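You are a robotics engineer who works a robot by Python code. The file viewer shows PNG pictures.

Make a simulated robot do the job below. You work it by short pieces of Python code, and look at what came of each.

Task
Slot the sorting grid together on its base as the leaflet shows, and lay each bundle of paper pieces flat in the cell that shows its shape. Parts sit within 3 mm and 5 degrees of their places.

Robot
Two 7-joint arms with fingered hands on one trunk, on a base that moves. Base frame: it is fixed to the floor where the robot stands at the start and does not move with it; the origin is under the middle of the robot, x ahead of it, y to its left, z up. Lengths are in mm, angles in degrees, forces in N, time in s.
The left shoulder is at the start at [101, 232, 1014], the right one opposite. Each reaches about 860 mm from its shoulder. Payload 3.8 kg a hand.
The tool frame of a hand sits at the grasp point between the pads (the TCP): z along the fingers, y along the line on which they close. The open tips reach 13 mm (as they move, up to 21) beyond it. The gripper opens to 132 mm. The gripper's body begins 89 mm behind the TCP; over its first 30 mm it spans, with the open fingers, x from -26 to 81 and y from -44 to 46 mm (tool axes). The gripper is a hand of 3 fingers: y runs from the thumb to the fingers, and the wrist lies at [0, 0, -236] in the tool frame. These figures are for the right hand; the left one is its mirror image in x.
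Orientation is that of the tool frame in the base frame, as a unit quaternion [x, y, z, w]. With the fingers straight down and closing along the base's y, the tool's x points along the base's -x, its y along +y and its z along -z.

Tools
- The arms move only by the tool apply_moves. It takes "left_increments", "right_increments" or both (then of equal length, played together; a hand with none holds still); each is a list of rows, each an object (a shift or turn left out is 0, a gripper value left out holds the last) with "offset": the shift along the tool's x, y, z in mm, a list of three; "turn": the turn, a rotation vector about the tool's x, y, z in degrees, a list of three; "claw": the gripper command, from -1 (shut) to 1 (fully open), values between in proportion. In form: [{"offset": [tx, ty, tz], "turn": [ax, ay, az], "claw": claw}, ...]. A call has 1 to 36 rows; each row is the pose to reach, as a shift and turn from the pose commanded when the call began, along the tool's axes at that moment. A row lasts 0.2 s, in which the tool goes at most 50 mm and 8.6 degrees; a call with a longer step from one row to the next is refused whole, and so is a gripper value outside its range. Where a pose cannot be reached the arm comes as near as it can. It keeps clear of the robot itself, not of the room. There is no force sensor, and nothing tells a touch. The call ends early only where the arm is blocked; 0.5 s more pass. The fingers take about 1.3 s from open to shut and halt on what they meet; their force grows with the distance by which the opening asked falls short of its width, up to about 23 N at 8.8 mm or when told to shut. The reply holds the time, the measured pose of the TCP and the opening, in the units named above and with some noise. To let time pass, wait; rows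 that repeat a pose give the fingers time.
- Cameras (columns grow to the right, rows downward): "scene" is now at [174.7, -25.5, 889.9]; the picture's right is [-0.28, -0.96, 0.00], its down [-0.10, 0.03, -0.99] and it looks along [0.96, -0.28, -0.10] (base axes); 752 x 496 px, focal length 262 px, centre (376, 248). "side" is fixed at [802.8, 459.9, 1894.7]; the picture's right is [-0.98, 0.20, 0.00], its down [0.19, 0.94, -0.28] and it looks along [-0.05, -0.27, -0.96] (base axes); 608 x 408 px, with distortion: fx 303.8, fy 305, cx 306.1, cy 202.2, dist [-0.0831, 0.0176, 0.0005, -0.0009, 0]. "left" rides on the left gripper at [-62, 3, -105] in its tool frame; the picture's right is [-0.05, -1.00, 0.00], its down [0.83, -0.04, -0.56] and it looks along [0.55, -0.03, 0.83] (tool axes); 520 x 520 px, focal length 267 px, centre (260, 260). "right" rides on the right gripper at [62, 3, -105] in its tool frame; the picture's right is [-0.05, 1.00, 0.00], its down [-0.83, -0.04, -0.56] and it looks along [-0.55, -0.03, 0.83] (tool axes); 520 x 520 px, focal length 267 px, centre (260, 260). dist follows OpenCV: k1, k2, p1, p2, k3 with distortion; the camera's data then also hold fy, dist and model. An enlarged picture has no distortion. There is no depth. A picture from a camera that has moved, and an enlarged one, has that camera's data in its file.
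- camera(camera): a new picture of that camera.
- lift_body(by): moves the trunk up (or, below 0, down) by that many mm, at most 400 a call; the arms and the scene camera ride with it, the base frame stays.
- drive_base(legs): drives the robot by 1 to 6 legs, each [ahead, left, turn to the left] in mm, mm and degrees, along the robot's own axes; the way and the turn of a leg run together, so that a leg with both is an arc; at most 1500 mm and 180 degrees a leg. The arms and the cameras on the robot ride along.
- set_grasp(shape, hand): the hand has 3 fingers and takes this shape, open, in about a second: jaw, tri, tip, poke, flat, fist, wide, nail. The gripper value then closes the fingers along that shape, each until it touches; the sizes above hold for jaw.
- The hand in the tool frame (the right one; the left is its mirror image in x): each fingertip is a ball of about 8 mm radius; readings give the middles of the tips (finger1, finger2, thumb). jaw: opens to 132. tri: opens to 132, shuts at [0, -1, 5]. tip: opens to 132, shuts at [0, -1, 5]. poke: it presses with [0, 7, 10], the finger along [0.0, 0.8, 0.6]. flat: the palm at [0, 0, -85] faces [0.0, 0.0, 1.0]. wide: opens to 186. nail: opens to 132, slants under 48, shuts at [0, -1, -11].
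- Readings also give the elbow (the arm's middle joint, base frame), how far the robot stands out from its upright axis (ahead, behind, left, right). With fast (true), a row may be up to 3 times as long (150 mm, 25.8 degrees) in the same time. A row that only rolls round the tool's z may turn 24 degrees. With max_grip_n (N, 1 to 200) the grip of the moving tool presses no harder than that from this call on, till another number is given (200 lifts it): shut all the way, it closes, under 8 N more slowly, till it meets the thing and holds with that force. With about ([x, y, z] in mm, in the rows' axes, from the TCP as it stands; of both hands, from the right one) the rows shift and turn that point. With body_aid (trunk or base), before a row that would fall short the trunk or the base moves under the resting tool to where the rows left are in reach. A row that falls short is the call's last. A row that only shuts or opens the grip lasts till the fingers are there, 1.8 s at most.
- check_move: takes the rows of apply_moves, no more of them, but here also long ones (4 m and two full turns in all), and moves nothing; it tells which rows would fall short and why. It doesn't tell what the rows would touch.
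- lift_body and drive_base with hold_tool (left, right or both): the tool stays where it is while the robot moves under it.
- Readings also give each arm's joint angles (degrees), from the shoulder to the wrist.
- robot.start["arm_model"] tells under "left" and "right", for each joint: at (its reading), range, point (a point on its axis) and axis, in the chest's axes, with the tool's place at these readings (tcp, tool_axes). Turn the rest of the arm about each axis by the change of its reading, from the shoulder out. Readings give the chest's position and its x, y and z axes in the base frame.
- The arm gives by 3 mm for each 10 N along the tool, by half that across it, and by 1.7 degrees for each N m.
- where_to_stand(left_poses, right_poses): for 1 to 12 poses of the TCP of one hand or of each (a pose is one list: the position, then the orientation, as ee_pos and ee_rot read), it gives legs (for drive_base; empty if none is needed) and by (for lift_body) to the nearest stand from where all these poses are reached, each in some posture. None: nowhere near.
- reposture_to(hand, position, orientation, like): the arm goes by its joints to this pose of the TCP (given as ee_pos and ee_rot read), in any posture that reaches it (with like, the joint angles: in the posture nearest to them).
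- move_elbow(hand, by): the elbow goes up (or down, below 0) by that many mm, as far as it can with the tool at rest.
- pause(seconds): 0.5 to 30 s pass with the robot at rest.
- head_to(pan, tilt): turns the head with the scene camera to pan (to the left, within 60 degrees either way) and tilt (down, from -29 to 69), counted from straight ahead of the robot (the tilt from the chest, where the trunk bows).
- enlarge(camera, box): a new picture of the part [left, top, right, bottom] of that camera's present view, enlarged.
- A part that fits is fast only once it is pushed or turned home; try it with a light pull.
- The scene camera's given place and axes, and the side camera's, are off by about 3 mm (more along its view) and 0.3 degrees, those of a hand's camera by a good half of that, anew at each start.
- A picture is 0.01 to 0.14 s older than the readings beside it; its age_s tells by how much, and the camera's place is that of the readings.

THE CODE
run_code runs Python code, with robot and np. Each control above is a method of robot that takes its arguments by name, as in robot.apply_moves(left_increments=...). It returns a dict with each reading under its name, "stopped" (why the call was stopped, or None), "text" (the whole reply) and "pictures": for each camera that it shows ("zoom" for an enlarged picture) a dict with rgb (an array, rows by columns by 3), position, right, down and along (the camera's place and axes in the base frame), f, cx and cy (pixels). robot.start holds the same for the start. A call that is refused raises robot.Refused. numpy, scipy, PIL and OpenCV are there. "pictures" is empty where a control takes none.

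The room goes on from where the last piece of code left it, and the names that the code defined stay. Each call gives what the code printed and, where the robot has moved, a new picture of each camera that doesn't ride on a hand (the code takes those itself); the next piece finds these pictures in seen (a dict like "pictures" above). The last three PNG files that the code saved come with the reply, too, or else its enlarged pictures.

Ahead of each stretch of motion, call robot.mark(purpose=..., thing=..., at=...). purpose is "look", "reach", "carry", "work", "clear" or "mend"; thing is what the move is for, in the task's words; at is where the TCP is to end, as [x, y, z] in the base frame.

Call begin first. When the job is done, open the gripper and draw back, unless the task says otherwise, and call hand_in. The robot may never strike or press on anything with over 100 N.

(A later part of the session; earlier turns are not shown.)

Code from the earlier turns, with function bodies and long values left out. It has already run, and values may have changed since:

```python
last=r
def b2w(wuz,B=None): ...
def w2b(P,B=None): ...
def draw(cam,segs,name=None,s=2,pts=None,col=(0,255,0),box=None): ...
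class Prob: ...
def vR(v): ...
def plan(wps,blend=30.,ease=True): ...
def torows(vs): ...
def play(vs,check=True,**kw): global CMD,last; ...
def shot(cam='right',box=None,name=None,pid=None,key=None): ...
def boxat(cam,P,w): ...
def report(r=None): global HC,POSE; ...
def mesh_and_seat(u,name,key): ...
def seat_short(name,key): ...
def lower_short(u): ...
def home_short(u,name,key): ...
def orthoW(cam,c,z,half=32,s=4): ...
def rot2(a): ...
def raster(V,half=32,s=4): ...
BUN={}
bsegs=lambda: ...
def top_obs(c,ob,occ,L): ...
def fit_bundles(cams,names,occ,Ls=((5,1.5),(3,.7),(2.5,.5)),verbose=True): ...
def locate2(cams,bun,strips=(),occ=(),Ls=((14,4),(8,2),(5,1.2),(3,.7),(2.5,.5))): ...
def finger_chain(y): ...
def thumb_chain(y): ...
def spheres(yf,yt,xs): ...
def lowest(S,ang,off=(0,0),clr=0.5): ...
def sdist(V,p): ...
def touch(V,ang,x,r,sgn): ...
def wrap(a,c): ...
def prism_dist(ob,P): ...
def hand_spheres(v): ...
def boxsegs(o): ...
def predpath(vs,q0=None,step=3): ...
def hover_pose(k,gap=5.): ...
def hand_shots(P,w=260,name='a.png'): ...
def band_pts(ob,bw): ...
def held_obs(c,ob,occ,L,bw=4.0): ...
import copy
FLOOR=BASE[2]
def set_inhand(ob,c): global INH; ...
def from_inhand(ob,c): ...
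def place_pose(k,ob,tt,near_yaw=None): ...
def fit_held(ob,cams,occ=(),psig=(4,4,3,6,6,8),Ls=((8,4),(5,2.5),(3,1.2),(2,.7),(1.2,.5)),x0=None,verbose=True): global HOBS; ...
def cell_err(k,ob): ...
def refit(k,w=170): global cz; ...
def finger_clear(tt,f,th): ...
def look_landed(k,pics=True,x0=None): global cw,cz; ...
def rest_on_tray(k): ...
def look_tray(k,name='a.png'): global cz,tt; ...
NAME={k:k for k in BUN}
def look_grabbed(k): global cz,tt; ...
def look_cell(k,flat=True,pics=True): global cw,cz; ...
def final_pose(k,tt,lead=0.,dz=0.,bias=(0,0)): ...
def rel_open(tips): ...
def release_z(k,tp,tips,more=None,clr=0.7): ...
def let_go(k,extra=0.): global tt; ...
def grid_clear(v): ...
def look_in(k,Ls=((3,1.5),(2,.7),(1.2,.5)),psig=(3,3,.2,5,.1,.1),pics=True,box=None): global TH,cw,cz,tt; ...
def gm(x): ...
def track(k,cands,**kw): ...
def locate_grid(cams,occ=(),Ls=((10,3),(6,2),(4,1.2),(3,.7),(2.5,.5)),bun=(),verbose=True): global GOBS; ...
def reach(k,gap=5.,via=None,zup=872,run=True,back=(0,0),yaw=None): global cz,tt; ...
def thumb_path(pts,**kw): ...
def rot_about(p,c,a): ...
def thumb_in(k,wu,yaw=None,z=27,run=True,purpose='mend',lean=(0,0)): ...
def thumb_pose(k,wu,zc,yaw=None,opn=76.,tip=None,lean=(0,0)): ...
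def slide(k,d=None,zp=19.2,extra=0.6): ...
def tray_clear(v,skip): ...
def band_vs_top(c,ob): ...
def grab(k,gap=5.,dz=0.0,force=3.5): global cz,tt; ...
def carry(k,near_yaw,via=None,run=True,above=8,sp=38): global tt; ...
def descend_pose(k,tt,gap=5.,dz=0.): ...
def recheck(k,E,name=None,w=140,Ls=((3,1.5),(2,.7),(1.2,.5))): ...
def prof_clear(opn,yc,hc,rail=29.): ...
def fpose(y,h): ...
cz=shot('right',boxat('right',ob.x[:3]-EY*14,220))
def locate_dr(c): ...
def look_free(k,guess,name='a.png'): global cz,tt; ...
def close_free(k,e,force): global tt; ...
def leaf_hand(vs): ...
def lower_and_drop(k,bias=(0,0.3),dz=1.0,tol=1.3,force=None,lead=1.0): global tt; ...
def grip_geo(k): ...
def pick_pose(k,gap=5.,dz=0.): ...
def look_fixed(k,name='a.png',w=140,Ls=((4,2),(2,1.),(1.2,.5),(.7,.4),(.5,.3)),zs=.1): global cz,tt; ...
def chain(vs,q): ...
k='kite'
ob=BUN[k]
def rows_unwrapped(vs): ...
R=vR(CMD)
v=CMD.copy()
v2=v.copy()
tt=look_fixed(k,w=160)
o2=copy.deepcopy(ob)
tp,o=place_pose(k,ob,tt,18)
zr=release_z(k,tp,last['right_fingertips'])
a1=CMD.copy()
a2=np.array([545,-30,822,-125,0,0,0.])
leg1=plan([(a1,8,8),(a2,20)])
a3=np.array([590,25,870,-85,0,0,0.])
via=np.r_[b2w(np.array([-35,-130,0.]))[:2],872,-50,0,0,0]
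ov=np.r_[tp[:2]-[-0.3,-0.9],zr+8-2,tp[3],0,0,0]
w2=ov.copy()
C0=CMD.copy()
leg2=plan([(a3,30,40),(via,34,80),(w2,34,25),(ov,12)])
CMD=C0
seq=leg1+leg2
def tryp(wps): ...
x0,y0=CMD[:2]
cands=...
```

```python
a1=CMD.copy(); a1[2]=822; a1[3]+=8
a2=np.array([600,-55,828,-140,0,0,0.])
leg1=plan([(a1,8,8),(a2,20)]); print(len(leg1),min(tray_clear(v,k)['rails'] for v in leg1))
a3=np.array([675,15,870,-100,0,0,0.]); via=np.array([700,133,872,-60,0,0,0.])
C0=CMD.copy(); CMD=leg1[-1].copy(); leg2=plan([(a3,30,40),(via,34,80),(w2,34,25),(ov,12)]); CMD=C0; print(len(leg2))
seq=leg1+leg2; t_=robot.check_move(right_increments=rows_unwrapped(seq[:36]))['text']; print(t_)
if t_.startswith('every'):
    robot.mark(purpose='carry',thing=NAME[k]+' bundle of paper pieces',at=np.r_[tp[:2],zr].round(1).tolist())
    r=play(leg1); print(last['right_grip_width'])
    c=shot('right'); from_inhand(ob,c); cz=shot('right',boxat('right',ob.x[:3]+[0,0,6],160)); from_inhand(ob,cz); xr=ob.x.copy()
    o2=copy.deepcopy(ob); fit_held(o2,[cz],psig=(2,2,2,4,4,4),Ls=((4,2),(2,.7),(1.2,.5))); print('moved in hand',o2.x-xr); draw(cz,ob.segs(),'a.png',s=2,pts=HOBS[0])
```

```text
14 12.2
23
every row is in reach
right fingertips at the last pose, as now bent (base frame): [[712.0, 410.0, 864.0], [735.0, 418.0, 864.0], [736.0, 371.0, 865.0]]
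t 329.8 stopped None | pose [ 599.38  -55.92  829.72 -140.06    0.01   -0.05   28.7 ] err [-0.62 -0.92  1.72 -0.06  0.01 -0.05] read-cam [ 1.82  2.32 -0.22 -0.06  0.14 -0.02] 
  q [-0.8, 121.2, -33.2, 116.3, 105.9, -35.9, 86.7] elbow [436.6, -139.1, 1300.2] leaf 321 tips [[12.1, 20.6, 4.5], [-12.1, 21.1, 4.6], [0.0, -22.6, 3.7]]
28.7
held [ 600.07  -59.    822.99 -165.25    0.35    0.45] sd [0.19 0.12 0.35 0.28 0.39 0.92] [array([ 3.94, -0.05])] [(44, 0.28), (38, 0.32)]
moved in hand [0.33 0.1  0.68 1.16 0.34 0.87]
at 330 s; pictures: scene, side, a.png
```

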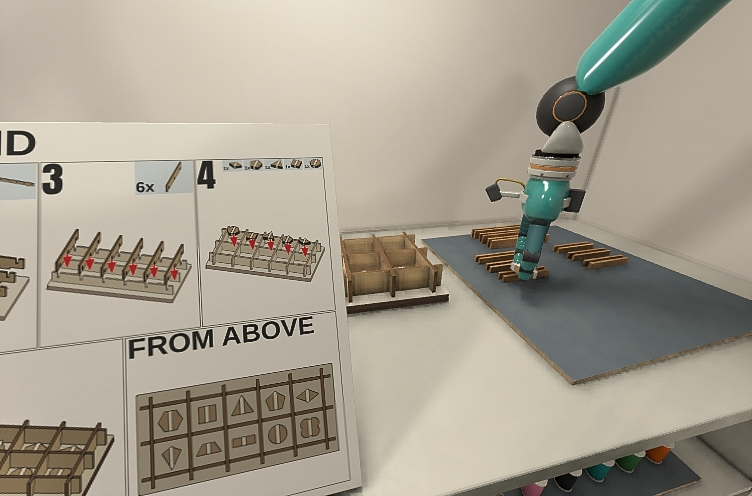

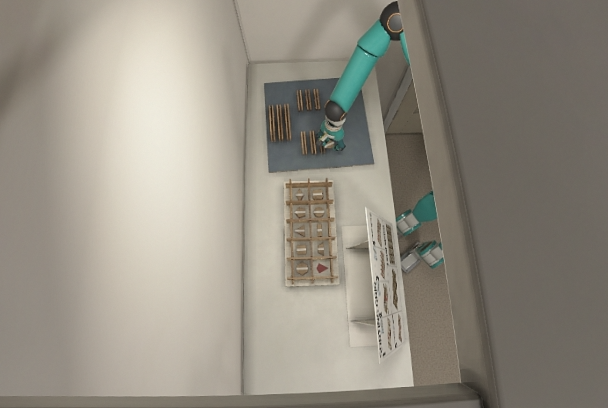

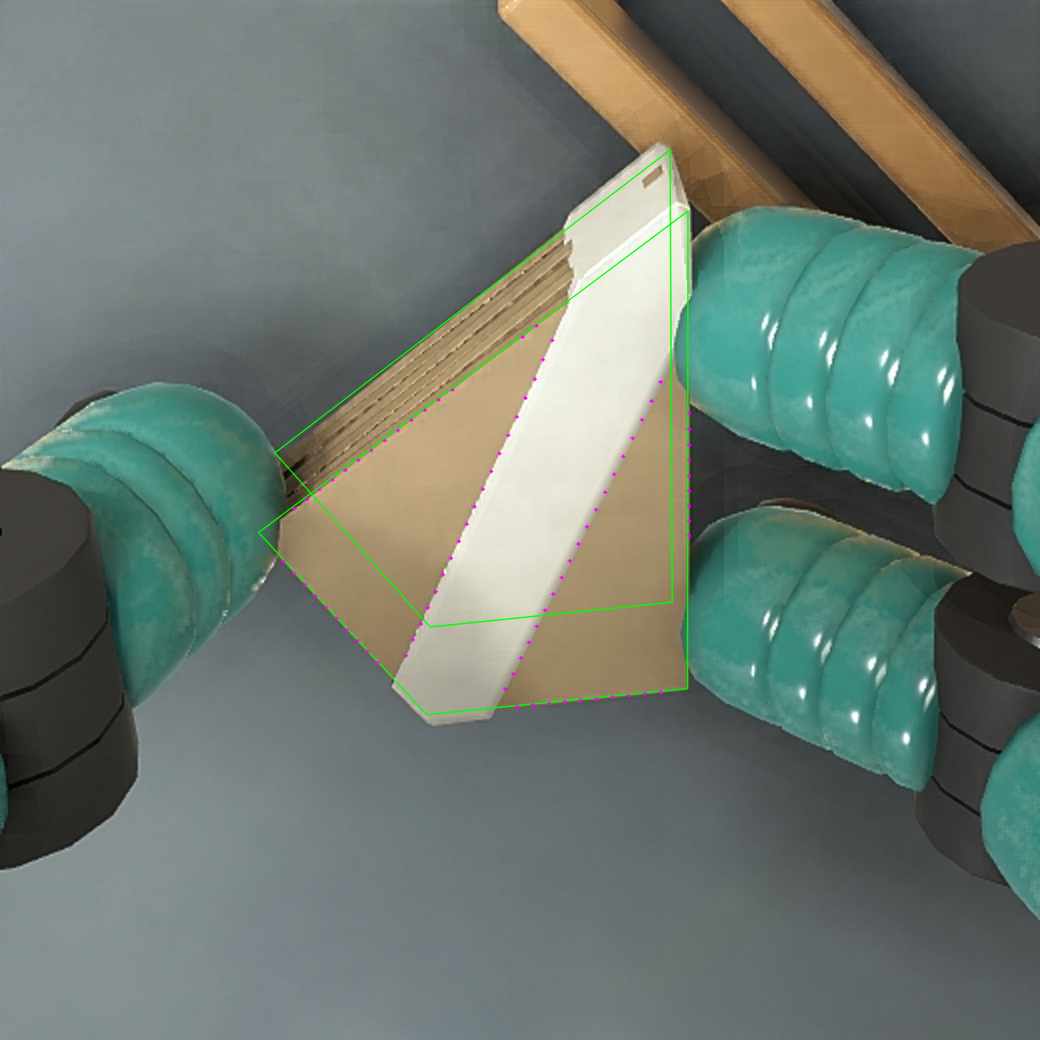

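```python
leg2=plan([(a3,30,40),(via,34,80),(w2,34,25),(ov,12)]); print(len(leg2))
print(robot.check_move(right_increments=torows(leg2))['text']); predpath(leg2); print(leaf_hand(leg2))
print('least over walls',min([v[2]-14-838.7 for v in leg2[:-1] if abs(w2b(v[:3])[0])<85+45 and abs(w2b(v[:3])[1])<190+45 and np.linalg.norm(v[:2]-ov[:2])>3]))
print(ov, grid_clear(np.r_[ov[:2],ov[2]+2,ov[3:6],29]))
```

```text
23
every row is in reach
right fingertips at the last pose, as now bent (base frame): [[712.0, 411.0, 854.0], [735.0, 418.0, 854.0], [737.0, 372.0, 855.0]]
0 [ 603.  -52.  830. -138.] q [ -1. 120. -32. 116. 105. -37.  85.] e 0.0 elb [ 437. -142. 1298.] [np.float64(377.0), np.float64(319.0), np.float64(318.0)]
3 [ 639.  -18.  850. -119.] q [  5. 111. -23. 112. 100. -54.  71.] e 0.0 elb [ 439. -161. 1256.] [np.float64(375.0), np.float64(292.0), np.float64(290.0)]
6 [677.  29. 870. -96.] q [ 24.  95. -23. 108.  91. -75.  53.] e 0.0 elb [ 461. -164. 1180.] [np.float64(368.0), np.float64(262.0), np.float64(255.0)]
9 [692.  98. 871. -72.] q [ 39.  83. -29. 106.  84. -87.  38.] e 0.0 elb [ 500. -131. 1128.] [np.float64(351.0), np.float64(210.0), np.float64(200.0)]
12 [704. 172. 872. -48.] q [ 52.  72. -36. 103.  79. -93.  21.] e 0.0 elb [ 540.  -77. 1097.] [np.float64(318.0), np.float64(165.0), np.float64(153.0)]
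15 [714. 252. 872. -25.] q [ 62.  61. -43.  96.  75. -96.   2.] e 0.0 elb [ 572.  -10. 1082.] [np.float64(267.0), np.float64(134.0), np.float64(131.0)]
18 [723. 332. 872.  -1.] q [ 71.  49. -49.  85.  73. -97. -19.] e 0.0 elb [ 592.   64. 1082.] [np.float64(203.0), np.float64(109.0), np.float64(128.0)]
21 [730. 393. 867.  17.] q [ 78.  40. -53.  73.  72. -95. -38.] e 0.0 elb [ 596.  126. 1086.] [np.float64(146.0), np.float64(88.0), np.float64(125.0)]
22 [730. 394. 858.  17.] q [ 77.  40. -53.  72.  71. -94. -39.] e 0.0 elb [ 595.  127. 1082.] [np.float64(144.0), np.float64(84.0), np.float64(125.0)]
[290, 279, 262, 244, 227, 211, 192, 170, 149, 131, 114, 99, 87, 78, 72, 67, 64, 62, 61, 62, 64, 67, 72]
least over walls 17.130435670166094
[730.25 393.5  857.59  16.99   0.     0.     0.  ] [10.9, 9.0, 9.6]
at 330 s; pictures: scene, side
```

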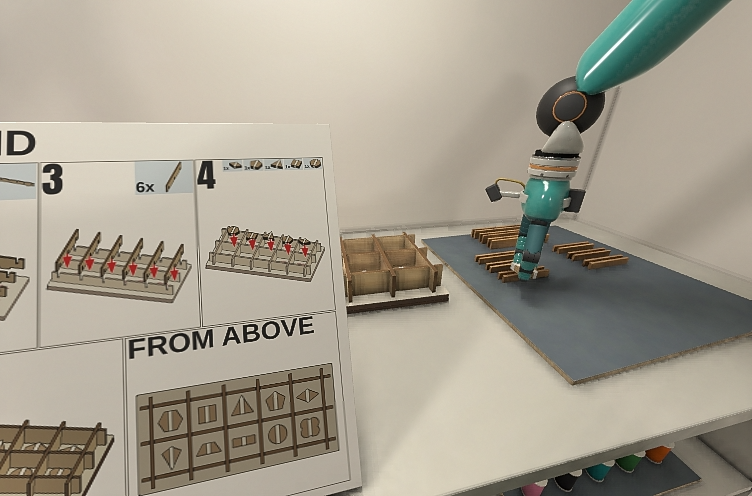

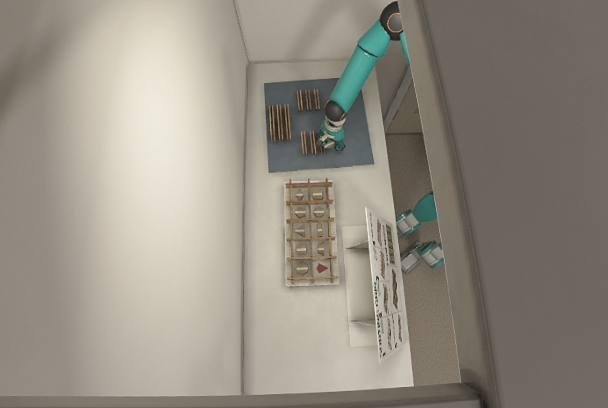

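```python
via=np.array([710,133,872,-60,0,0,0.])
leg2=plan([(a3,30,40),(via,34,80),(w2,34,25),(ov,12)])
r=play(leg2)
if r is not None:
    print(r['right_grip_width'])
    if r['right_grip_width']>5: tt=look_cell(k); print(tt)
```

```text
t 334.8 stopped None | pose [731.41 394.89 859.42  16.94  -0.07   0.14  28.7 ] err [ 1.16  1.38  1.82 -0.05 -0.07  0.14] read-cam [-1.21 -1.19 -0.52  0.08  0.07 -0.14] 
  q [76.3, 39.1, -51.2, 72.6, 69.6, -95.5, -38.9] elbow [594.7, 128.1, 1076.6] leaf 81 tips [[11.9, 20.0, 5.0], [-12.1, 21.1, 4.6], [0.0, -22.6, 3.7]]
28.7
grid pts [55, 917] tcp [731.08 393.42 858.07  17.    -0.13   0.19] err [ 0.83 -0.08  0.47  0.01 -0.13  0.19] vs reading [ 0.88 -0.28 -0.83] sd [0.28 0.23 0.14]
rigid    [ 1.    1.   45.85  0.01  0.03 -0.14]
free     [ 0.41  0.92 47.23  2.1   0.91  3.32]
held [732.14 396.64 850.78  -7.96  -0.     0.  ] sd [0.08 0.03 0.13 0.14 0.09 0.1 ] [array([ 3.98, -0.02])] [(39, 0.53), (38, 0.2)]
measured [ 1.16  1.17 45.99  1.4  -0.    0.  ]
[731.08 393.42 858.07  17.    -0.13   0.19]
at 335 s; pictures: scene, side, a.png, b.png
```

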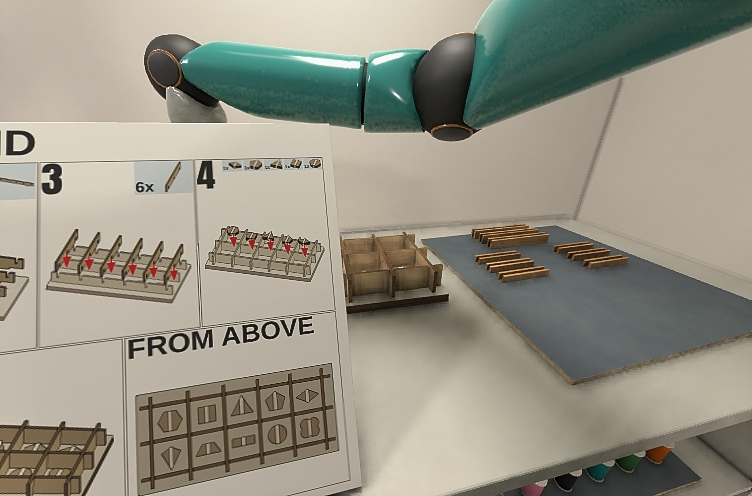

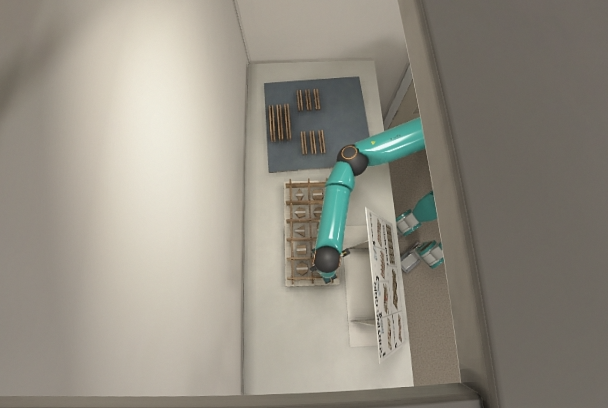

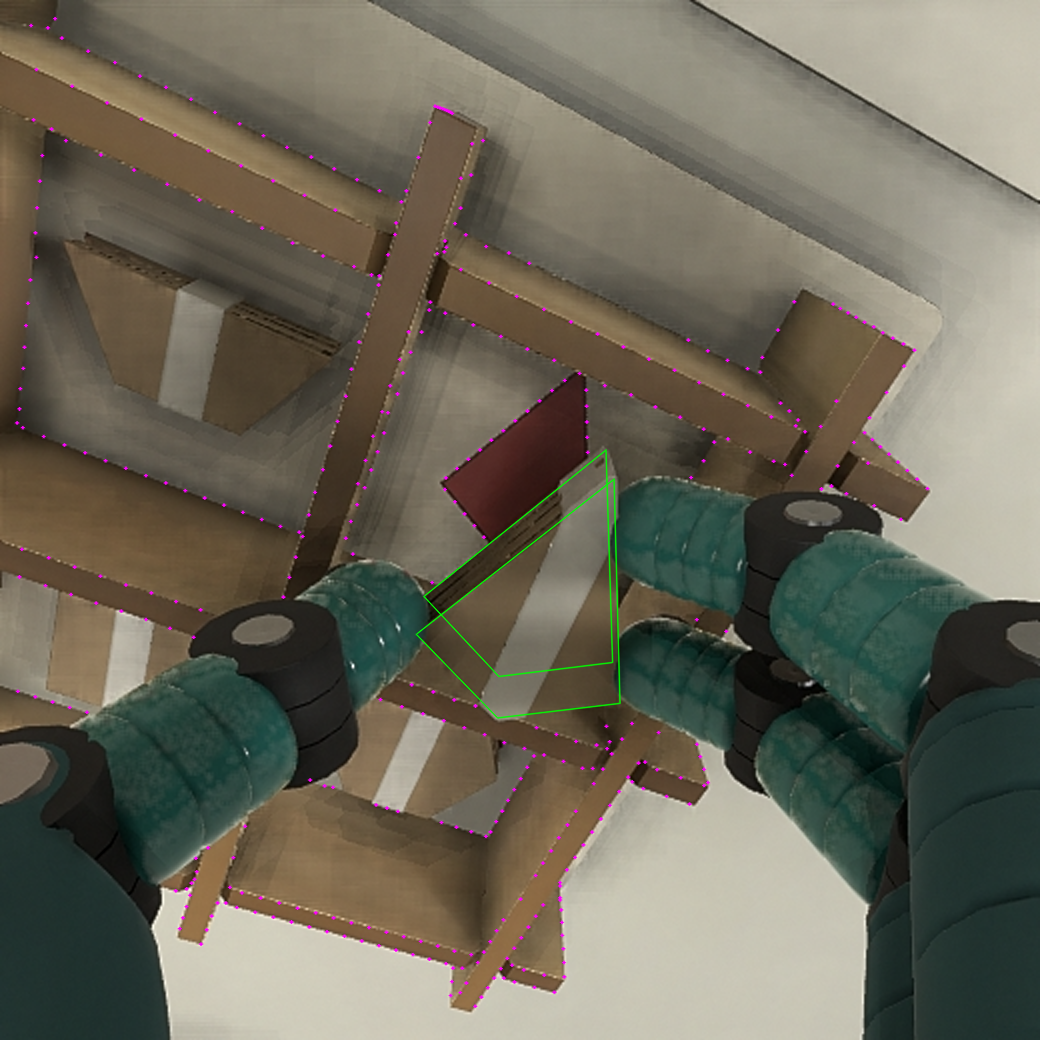

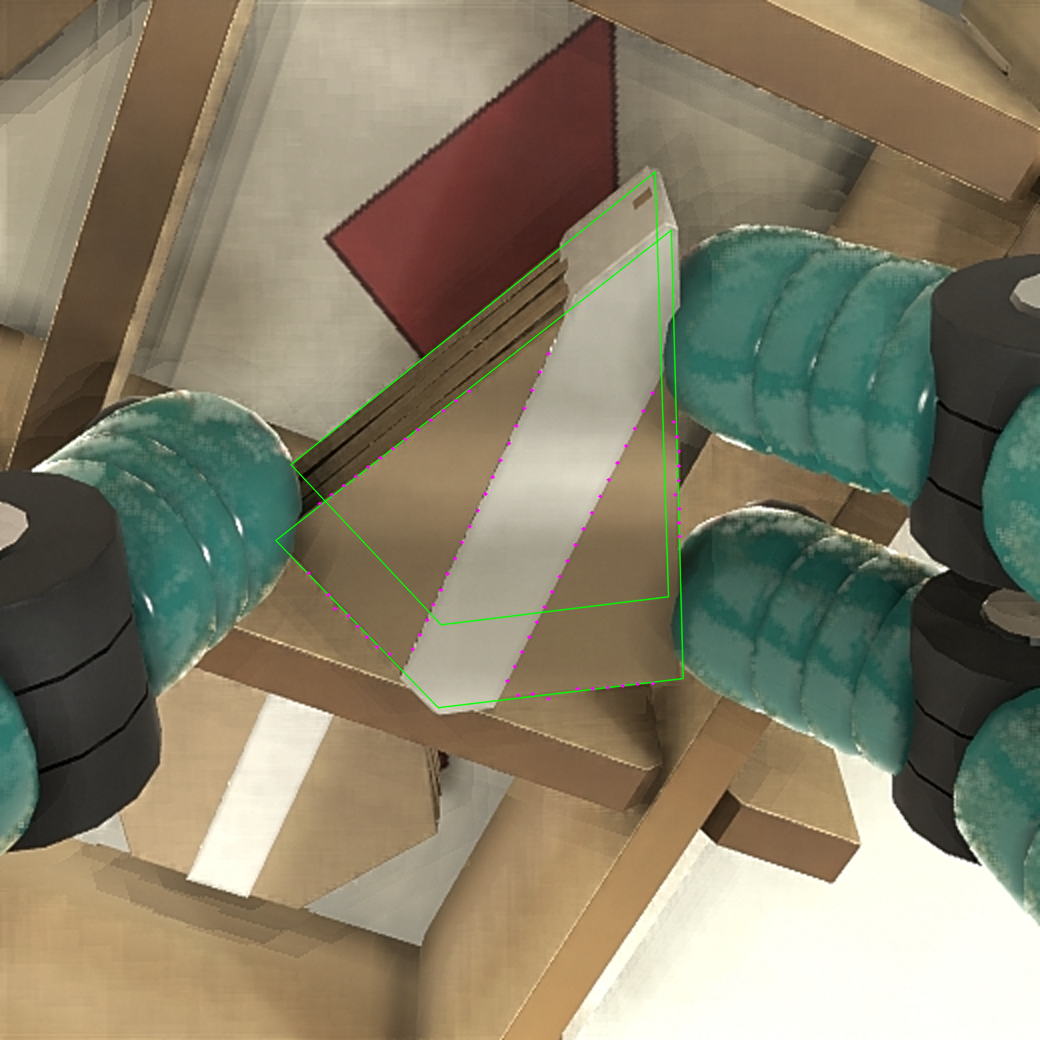

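```python
lower_and_drop(k,bias=(-0.6,0.2),dz=1.2,tol=1.3,force=3.5,lead=1.0)
```

```text
to [729.3  392.93 852.24  14.59   0.     0.     0.  ] bottom over floor 40.6
t 335.5 stopped None | pose [729.89 393.94 853.13  14.6   -0.09   0.13  27.1 ] err [ 0.59  1.01  0.89  0.01 -0.09  0.13] read-cam [ 0.01  0.16 -1.03  0.22 -0.04 -0.03] 
  q [75.6, 38.9, -51.1, 72.6, 69.1, -95.1, -36.7] elbow [589.8, 128.0, 1072.8] leaf 79 tips [[12.1, 21.6, 4.9], [-12.1, 21.1, 4.6], [0.0, -22.6, 3.7]]
grid pts [42, 925] tcp [730.57 392.83 852.35  14.68  -0.17   0.03] err [ 1.26 -0.1   0.1   0.1  -0.17  0.03] vs reading [ 0.67 -1.27  0.25] sd [0.26 0.21 0.13]
rigid    [ 0.91  0.5  40.28 -0.91  0.11 -0.13]
free     [ 0.49  0.37 40.55 -0.57  2.65  1.34]
held [731.28 395.74 845.13 -10.29   0.09  -0.04] sd [0.09 0.03 0.13 0.14 0.1  0.1 ] [array([3.99, 0.02])] [(40, 0.85), (38, 0.17)]
measured [ 0.46  0.14 40.33 -0.94  0.09 -0.04]
clear at release [5.3, 1.9, 1.6] off aim [-0.01 -0.28]
t 336.5 stopped None | pose [730.01 393.81 853.34  14.6   -0.06   0.12  33.7 ] err [ 0.71  0.88  1.1   0.01 -0.06  0.12] read-cam [-0.01  0.09 -1.04  0.22 -0.07 -0.02] 
  q [75.6, 38.9, -51.1, 72.6, 69.1, -95.1, -36.7] elbow [589.8, 128.0, 1072.8] leaf 79 tips [[11.2, 25.5, 4.3], [-12.9, 24.7, 5.7], [0.3, -27.4, 5.1]]
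grid pts [24, 911] tcp [730.6  392.79 852.66  14.68  -0.14   0.03] err [ 1.3  -0.14  0.42  0.1  -0.14  0.03] vs reading [ 0.6  -1.11  0.36] sd [0.28 0.21 0.15]
held [734.66 395.92 804.74 -12.07  -0.02   0.02] sd [0.08 0.04 0.16 0.16 0.1  0.1 ] [array([ 3.96, -0.05])] [(53, 0.45), (38, 0.23)]
LANDED kite [ 3.77  0.87 -0.06 -2.71 -0.02  0.02]
drift in tool x,y, yaw [-3.34 -0.81 -1.78] [[12.1, 21.6, 4.9], [-12.1, 21.1, 4.6], [0.0, -22.6, 3.7]] -> [[11.2, 25.5, 4.3], [-12.9, 24.7, 5.7], [0.3, -27.4, 5.1]]
at 337 s; pictures: scene, side, a.png, b.png
```

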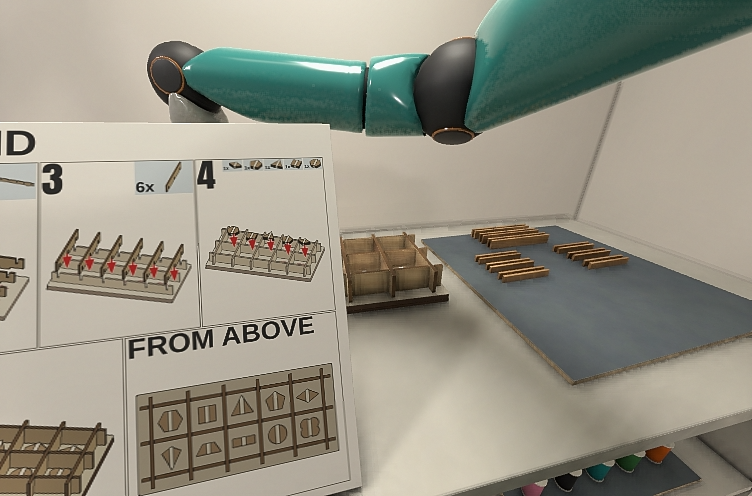

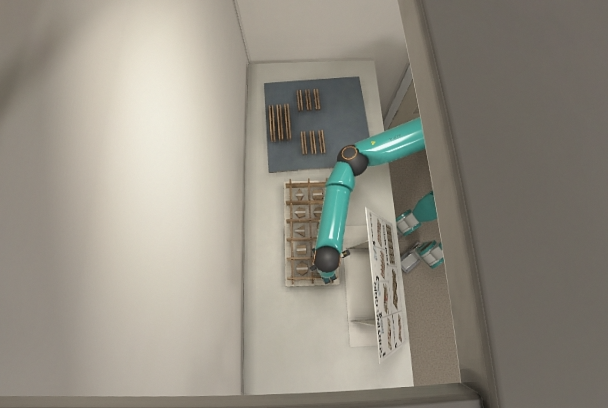

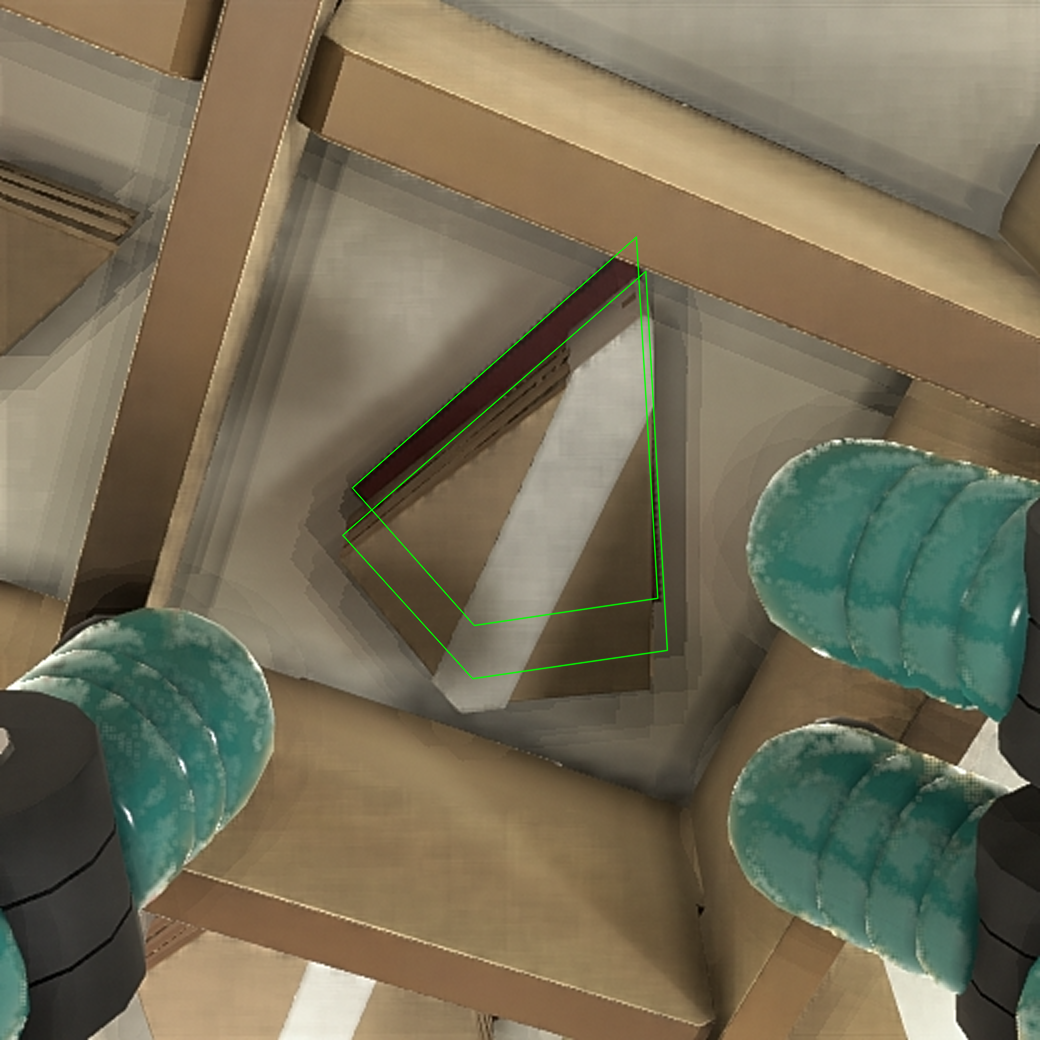

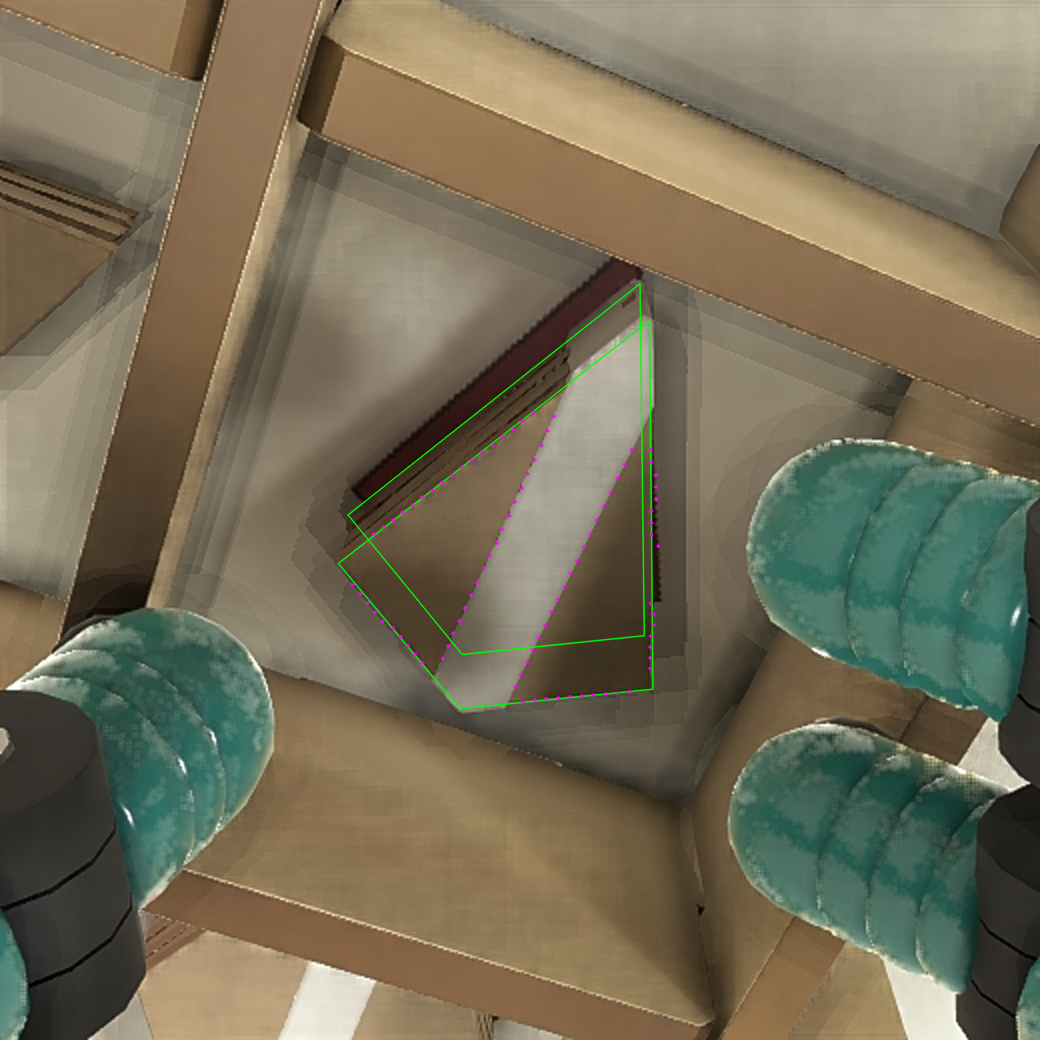

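```python
e=cell_err(k,BUN[k]); print(e)
for yaw in (10,-9.3,-35,-54,-99.3):
    print('== yaw',yaw)
    wu=e[:2]+[0.5,-0.5]
    vs=thumb_in(k,wu,yaw=yaw,run=False)
    for p in (wu,wu-[4.5,1]):
        v=thumb_pose(k,p,19.2,yaw=yaw,opn=132); print('  press',grid_clear(v),leaf_hand([v]))
```

```text
[ 3.77  0.87 -0.06 -2.71 -0.02  0.02]
== yaw 10
9 rows; clear of the grid 5.4 [722.45 470.   828.2   10.     0.     0.   132.  ]
0 [729. 397. 860.  14.] q [ 76.  39. -51.  72.  69. -96. -36.] e 0.0 elb [ 593.  131. 1077.] [np.float64(139.0), np.float64(80.0), np.float64(124.0)]
3 [726. 435. 861.  12.] q [ 80.  33. -52.  65.  68. -95. -34.] e 0.0 elb [ 589.  170. 1081.] [np.float64(103.0), np.float64(63.0), np.float64(114.0)]
6 [723. 467. 850.  10.] q [ 82.  27. -53.  57.  67. -93. -33.] e 0.0 elb [ 580.  205. 1081.] [np.float64(71.0), np.float64(45.0), np.float64(107.0)]
8 [722. 470. 828.  10.] q [ 81.  25. -54.  55.  66. -91. -34.] e 0.0 elb [ 576.  209. 1072.] [np.float64(63.0), np.float64(33.0), np.float64(106.0)]
every row is in reach
right fingertips at the last pose, as now bent (base frame): [[706.0, 494.0, 825.0], [729.0, 497.0, 825.0], [727.0, 444.0, 825.0]]
  press [70.1, 76.1, 14.9] [70]
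  press [70.2, 75.1, 15.9] [66]
== yaw -9.3
9 rows; clear of the grid 5.5 [747.6  470.16 828.2   -9.3    0.     0.   132.  ]
0 [730. 396. 860.  14.] q [ 76.  39. -51.  72.  69. -96. -36.] e 0.0 elb [ 593.  131. 1077.] [np.float64(139.0), np.float64(80.0), np.float64(125.0)]
3 [739. 435. 861.   1.] q [ 81.  31. -51.  61.  67. -95. -26.] e 0.0 elb [ 588.  177. 1083.] [np.float64(97.0), np.float64(64.0), np.float64(128.0)]
6 [747. 467. 852.  -9.] q [ 84.  24. -51.  48.  65. -92. -20.] e 0.0 elb [ 576.  222. 1089.] [np.float64(62.0), np.float64(47.0), np.float64(131.0)]
8 [748. 470. 828.  -9.] q [ 83.  22. -52.  44.  65. -89. -22.] e 0.0 elb [ 571.  229. 1081.] [np.float64(52.0), np.float64(35.0), np.float64(131.0)]
every row is in reach
right fingertips at the last pose, as now bent (base frame): [[739.0, 498.0, 825.0], [763.0, 493.0, 825.0], [743.0, 444.0, 825.0]]
  press [82.5, 80.8, 14.6] [88]
  press [80.5, 80.7, 15.5] [84]
== yaw -35
11 rows; clear of the grid 5.6 [778.49 457.58 828.2  -35.     0.     0.   132.  ]
0 [730. 394. 860.  14.] q [ 76.  39. -51.  72.  69. -96. -36.] e 0.0 elb [ 593.  129. 1077.] [np.float64(141.0), np.float64(81.0), np.float64(125.0)]
3 [748. 418. 861.  -5.] q [ 79.  33. -50.  62.  67. -95. -21.] e 0.0 elb [ 590.  164. 1081.] [np.float64(108.0), np.float64(72.0), np.float64(139.0)]
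6 [770. 446. 862. -28.] q [ 85.  26. -49.  45.  65. -93.  -6.] e 0.0 elb [ 581.  214. 1095.] [np.float64(71.0), np.float64(58.0), np.float64(156.0)]
9 [778. 457. 838. -35.] q [ 86.  21. -50.  33.  63. -88.  -4.] e 0.0 elb [ 569.  244. 1096.] [np.float64(56.0), np.float64(48.0), np.float64(162.0)]
10 [778. 458. 828. -35.] q [ 86.  19. -50.  30.  63. -87.  -6.] e 0.0 elb [ 566.  249. 1094.] [np.float64(54.0), np.float64(45.0), np.float64(163.0)]
every row is in reach
right fingertips at the last pose, as now bent (base frame): [[783.0, 486.0, 825.0], [802.0, 472.0, 825.0], [763.0, 436.0, 825.0]]
  press [73.3, 64.7, 13.8] [125]
  press [71.6, 65.3, 16.2] [121]
== yaw -54
13 rows; clear of the grid 5.7 [796.15 440.22 828.2  -54.     0.     0.   132.  ]
0 [730. 394. 860.  14.] q [ 76.  39. -51.  73.  69. -96. -36.] e 0.0 elb [ 593.  128. 1076.] [np.float64(141.0), np.float64(81.0), np.float64(125.0)]
3 [749. 407. 861.  -7.] q [ 78.  35. -50.  64.  67. -96. -20.] e 0.0 elb [ 591.  153. 1079.] [np.float64(118.0), np.float64(77.0), np.float64(142.0)]
6 [771. 423. 861. -31.] q [ 82.  30. -48.  52.  65. -94.  -2.] e 0.0 elb [ 587.  187. 1088.] [np.float64(89.0), np.float64(67.0), np.float64(161.0)]
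9 [791. 437. 862. -52.] q [ 86.  24. -47.  36.  63. -92.  12.] e 0.0 elb [ 578.  226. 1103.] [np.float64(70.0), np.float64(62.0), np.float64(179.0)]
12 [796. 440. 828. -54.] q [ 87.  19. -48.  24.  62. -86.   8.] e 0.0 elb [ 565.  253. 1100.] [np.float64(59.0), np.float64(51.0), np.float64(183.0)]
every row is in reach
right fingertips at the last pose, as now bent (base frame): [[810.0, 466.0, 825.0], [823.0, 446.0, 825.0], [774.0, 425.0, 825.0]]
  press [48.6, 33.0, 13.3] [157]
  press [47.7, 31.4, 17.4] [153]
== yaw -99.3
19 rows; clear of the grid 5.8 [809.49 384.02 828.2  -99.3    0.     0.   132.  ]
0 [730. 393. 860.  14.] q [ 76.  39. -51.  73.  69. -96. -36.] e 0.0 elb [ 593.  128. 1076.] [np.float64(142.0), np.float64(82.0), np.float64(125.0)]
3 [743. 391. 860.  -6.] q [ 76.  38. -49.  69.  68. -96. -19.] e 0.0 elb [ 592.  134. 1075.] [np.float64(135.0), np.float64(83.0), np.float64(138.0)]
6 [759. 390. 861. -30.] q [ 77.  36. -47.  64.  66. -97.   1.] e 0.0 elb [ 591.  143. 1075.] [np.float64(127.0), np.float64(84.0), np.float64(154.0)]
9 [775. 388. 861. -53.] q [ 78.  35. -45.  59.  63. -97.  20.] e 0.0 elb [ 590.  153. 1076.] [np.float64(117.0), np.float64(83.0), np.float64(170.0)]
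12 [791. 386. 862. -77.] q [ 79.  33. -43.  53.  61. -96.  39.] e 0.0 elb [ 589.  166. 1079.] [np.float64(106.0), np.float64(81.0), np.float64(186.0)]
15 [804. 385. 862. -97.] q [ 80.  31. -41.  46.  59. -96.  56.] e 0.0 elb [ 588.  178. 1085.] [np.float64(96.0), np.float64(78.0), np.float64(200.0)]
18 [809. 384. 828. -99.] q [ 80.  28. -42.  40.  58. -91.  55.] e 0.0 elb [ 583.  189. 1075.] [np.float64(82.0), np.float64(64.0), np.float64(205.0)]
every row is in reach
right fingertips at the last pose, as now bent (base frame): [[837.0, 392.0, 825.0], [832.0, 369.0, 825.0], [782.0, 389.0, 825.0]]
  press [23.3, 24.5, 11.5] [213]
  press [20.5, 20.4, 15.8] [209]
at 337 s; pictures: scene, side
```

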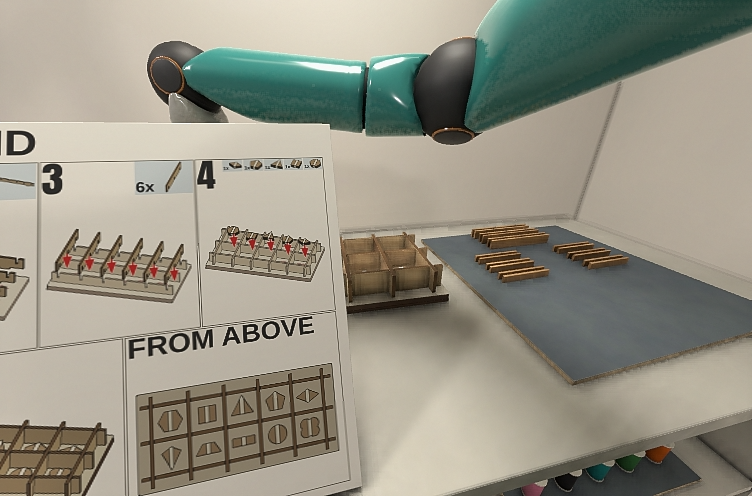

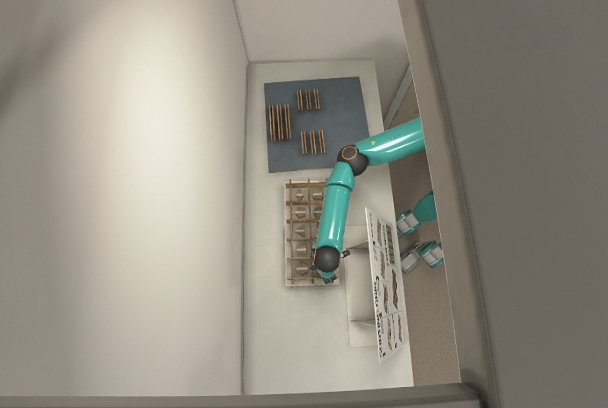

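```python
robot.mark(purpose='mend',thing=NAME[k]+' bundle of paper pieces',at=thumb_pose(k,(0,0),19.5,yaw=-99.3,opn=132)[:3].round(1).tolist())
r=robot.move_elbow(hand='right',by=60); last=r; print(r['stopped']); report()
vs=thumb_in(k,wu,yaw=-99.3,run=False)
```

```text
None
t 337.7 stopped None | pose [729.73 394.12 852.91  14.66  -0.02   0.06  33.9 ] err [ 0.43  1.19  0.67  0.07 -0.02  0.06] read-cam [-0.63  0.98  0.09  0.16 -0.11  0.04] 
  q [88.2, 45.0, -76.1, 73.1, 87.3, -80.6, -33.5] elbow [607.4, 125.6, 1138.0] leaf 107 tips [[11.2, 25.5, 4.3], [-12.9, 24.7, 5.7], [0.3, -27.4, 5.1]]
19 rows; clear of the grid 5.8 [809.49 384.02 828.2  -99.3    0.     0.   132.  ]
0 [730. 393. 860.  14.] q [ 89.  45. -76.  73.  88. -81. -33.] e 0.0 elb [ 606.  124. 1142.] [np.float64(173.0), np.float64(111.0), np.float64(125.0)]
3 [743. 391. 860.  -6.] q [ 89.  44. -76.  69.  88. -82. -16.] e 0.0 elb [ 606.  130. 1142.] [np.float64(168.0), np.float64(114.0), np.float64(138.0)]
6 [759. 390. 861. -30.] q [ 89.  43. -75.  64.  88. -82.   4.] e 0.0 elb [ 605.  137. 1141.] [np.float64(161.0), np.float64(117.0), np.float64(154.0)]
9 [775. 388. 861. -53.] q [ 90.  41. -75.  59.  88. -82.  24.] e 0.0 elb [ 604.  146. 1139.] [np.float64(153.0), np.float64(118.0), np.float64(170.0)]
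12 [791. 386. 862. -77.] q [ 90.  40. -75.  53.  89. -82.  43.] e 0.0 elb [ 603.  157. 1139.] [np.float64(144.0), np.float64(117.0), np.float64(186.0)]
15 [804. 385. 862. -97.] q [ 91.  37. -74.  47.  89. -82.  60.] e 0.0 elb [ 600.  170. 1138.] [np.float64(134.0), np.float64(114.0), np.float64(200.0)]
18 [809. 384. 828. -99.] q [ 89.  34. -75.  40.  88. -80.  58.] e 0.0 elb [ 595.  183. 1119.] [np.float64(111.0), np.float64(93.0), np.float64(205.0)]
every row is in reach
right fingertips at the last pose, as now bent (base frame): [[837.0, 392.0, 825.0], [832.0, 369.0, 825.0], [782.0, 389.0, 825.0]]
at 338 s; pictures: scene, side
```

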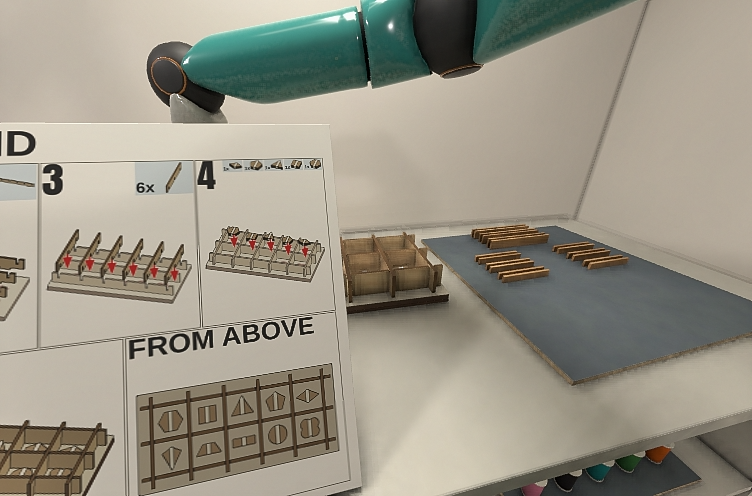

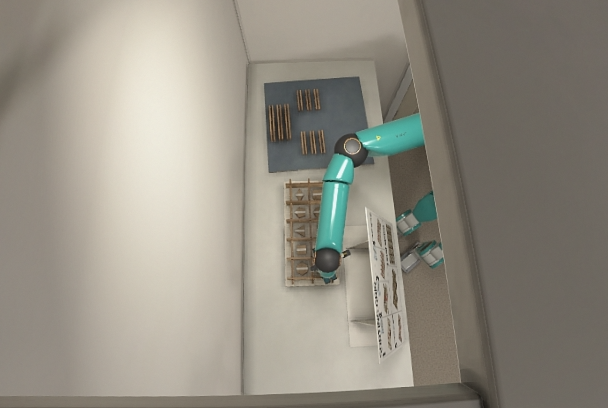

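```python
thumb_in(k,e[:2]+[0.3,0.2],yaw=-99.3,run=True)
```

```text
19 rows; clear of the grid 5.8 [809.41 384.74 828.2  -99.3    0.     0.   132.  ]
t 342.0 stopped None | pose [807.67 383.1  830.58 -99.32   0.06  -0.   131.2 ] err [-1.73 -1.65  2.39 -0.02  0.06 -0.  ] read-cam [ 1.53 -0.2  -0.28 -0.01  0.02 -0.08] 
  q [88.3, 34.4, -73.9, 41.7, 87.4, -80.1, 59.1] elbow [596.7, 178.5, 1116.2] leaf 94 tips [[11.9, 73.8, 5.7], [-12.1, 74.0, 4.0], [-0.2, -74.6, 4.0]]
grid pts [23, 1043] tcp [808.55 383.4  829.43 -99.31  -0.02  -0.17] err [-0.86 -1.34  1.24 -0.01 -0.02 -0.17] vs reading [-0.65  0.5  -0.87] sd [0.22 0.17 0.15]
held [734.44 395.94 804.97 -12.26  -0.1    0.07] sd [0.12 0.06 0.16 0.15 0.09 0.1 ] [array([4.  , 0.09])] [(32, 0.55), (25, 0.4)]
BUNDLE kite [ 3.55  0.85 -2.9 ] thumb [ 4.11  0.26 26.62]
TRACKED kite [ 3.45  0.82 -3.06] score 69 thumb [ 4.11  0.26 26.62]
at 342 s; pictures: scene, side, a.png
```

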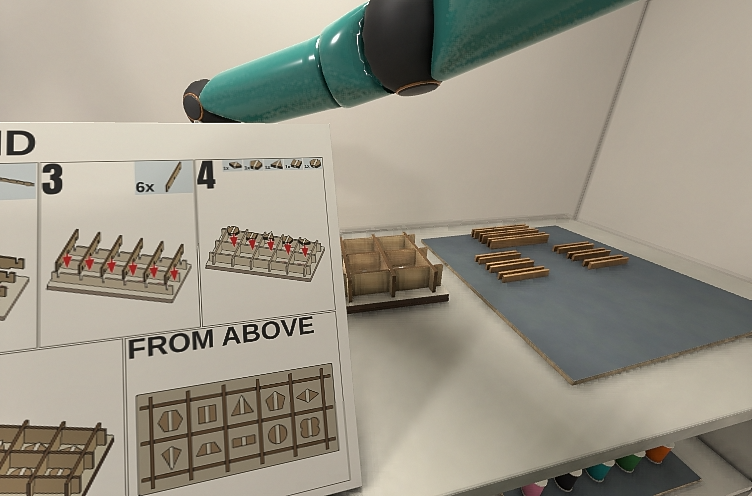

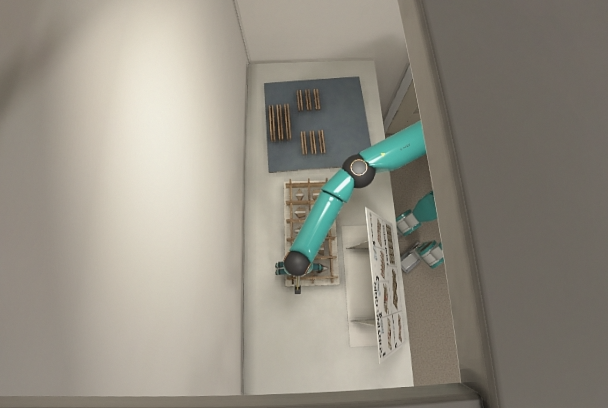

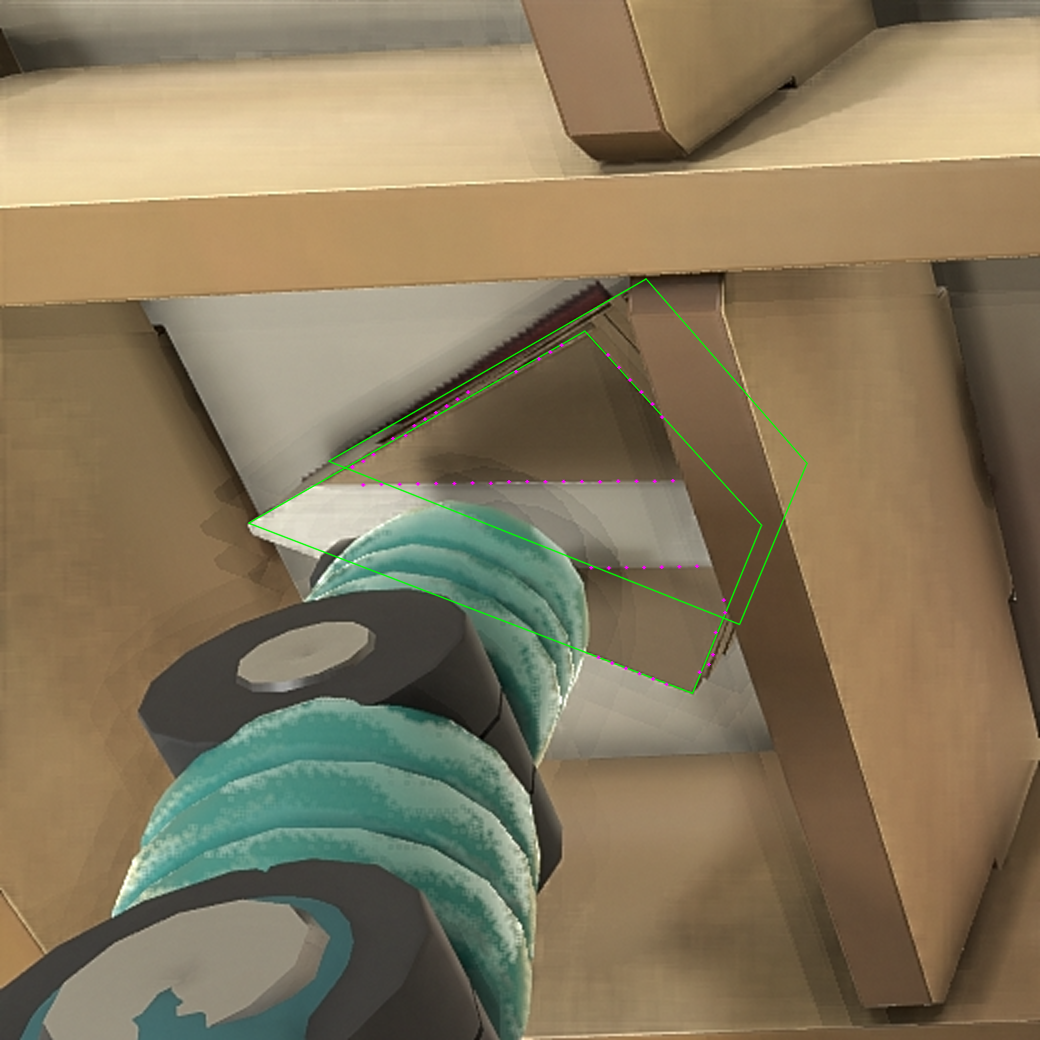

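```python
slide(k,d=(-3.4,-0.8),zp=19.2,extra=0.5)
```

```text
t 343.1 stopped None | pose [804.63 382.91 824.49 -99.3    0.08  -0.11 131.2 ] err [-0.79 -1.56  3.72  0.    0.08 -0.11] read-cam [-0.73  2.19 -0.89 -0.04 -0.01  0.02] 
  q [87.5, 34.6, -73.9, 42.8, 86.9, -79.6, 59.9] elbow [597.5, 178.5, 1116.5] leaf 92 tips [[11.9, 73.8, 5.7], [-12.1, 74.0, 4.0], [-0.2, -74.6, 4.0]]
grid pts [13, 940] tcp [805.18 383.36 822.57 -99.26  -0.01  -0.25] err [-0.24 -1.11  1.8   0.04 -0.01 -0.25] vs reading [ 1.28 -1.74 -1.03] sd [0.21 0.15 0.14]
held [734.07 396.13 804.86 -11.94  -0.09   0.07] sd [0.13 0.06 0.19 0.18 0.1  0.1 ] [] [(15, 0.22)]
BUNDLE kite [ 3.15  0.98 -2.58] thumb [ 0.79 -0.41 19.76]
TRACKED kite [ 0.39 -0.21 -2.55] score 62 thumb [ 0.79 -0.41 19.76]
at 343 s; pictures: scene, side, a.png
```

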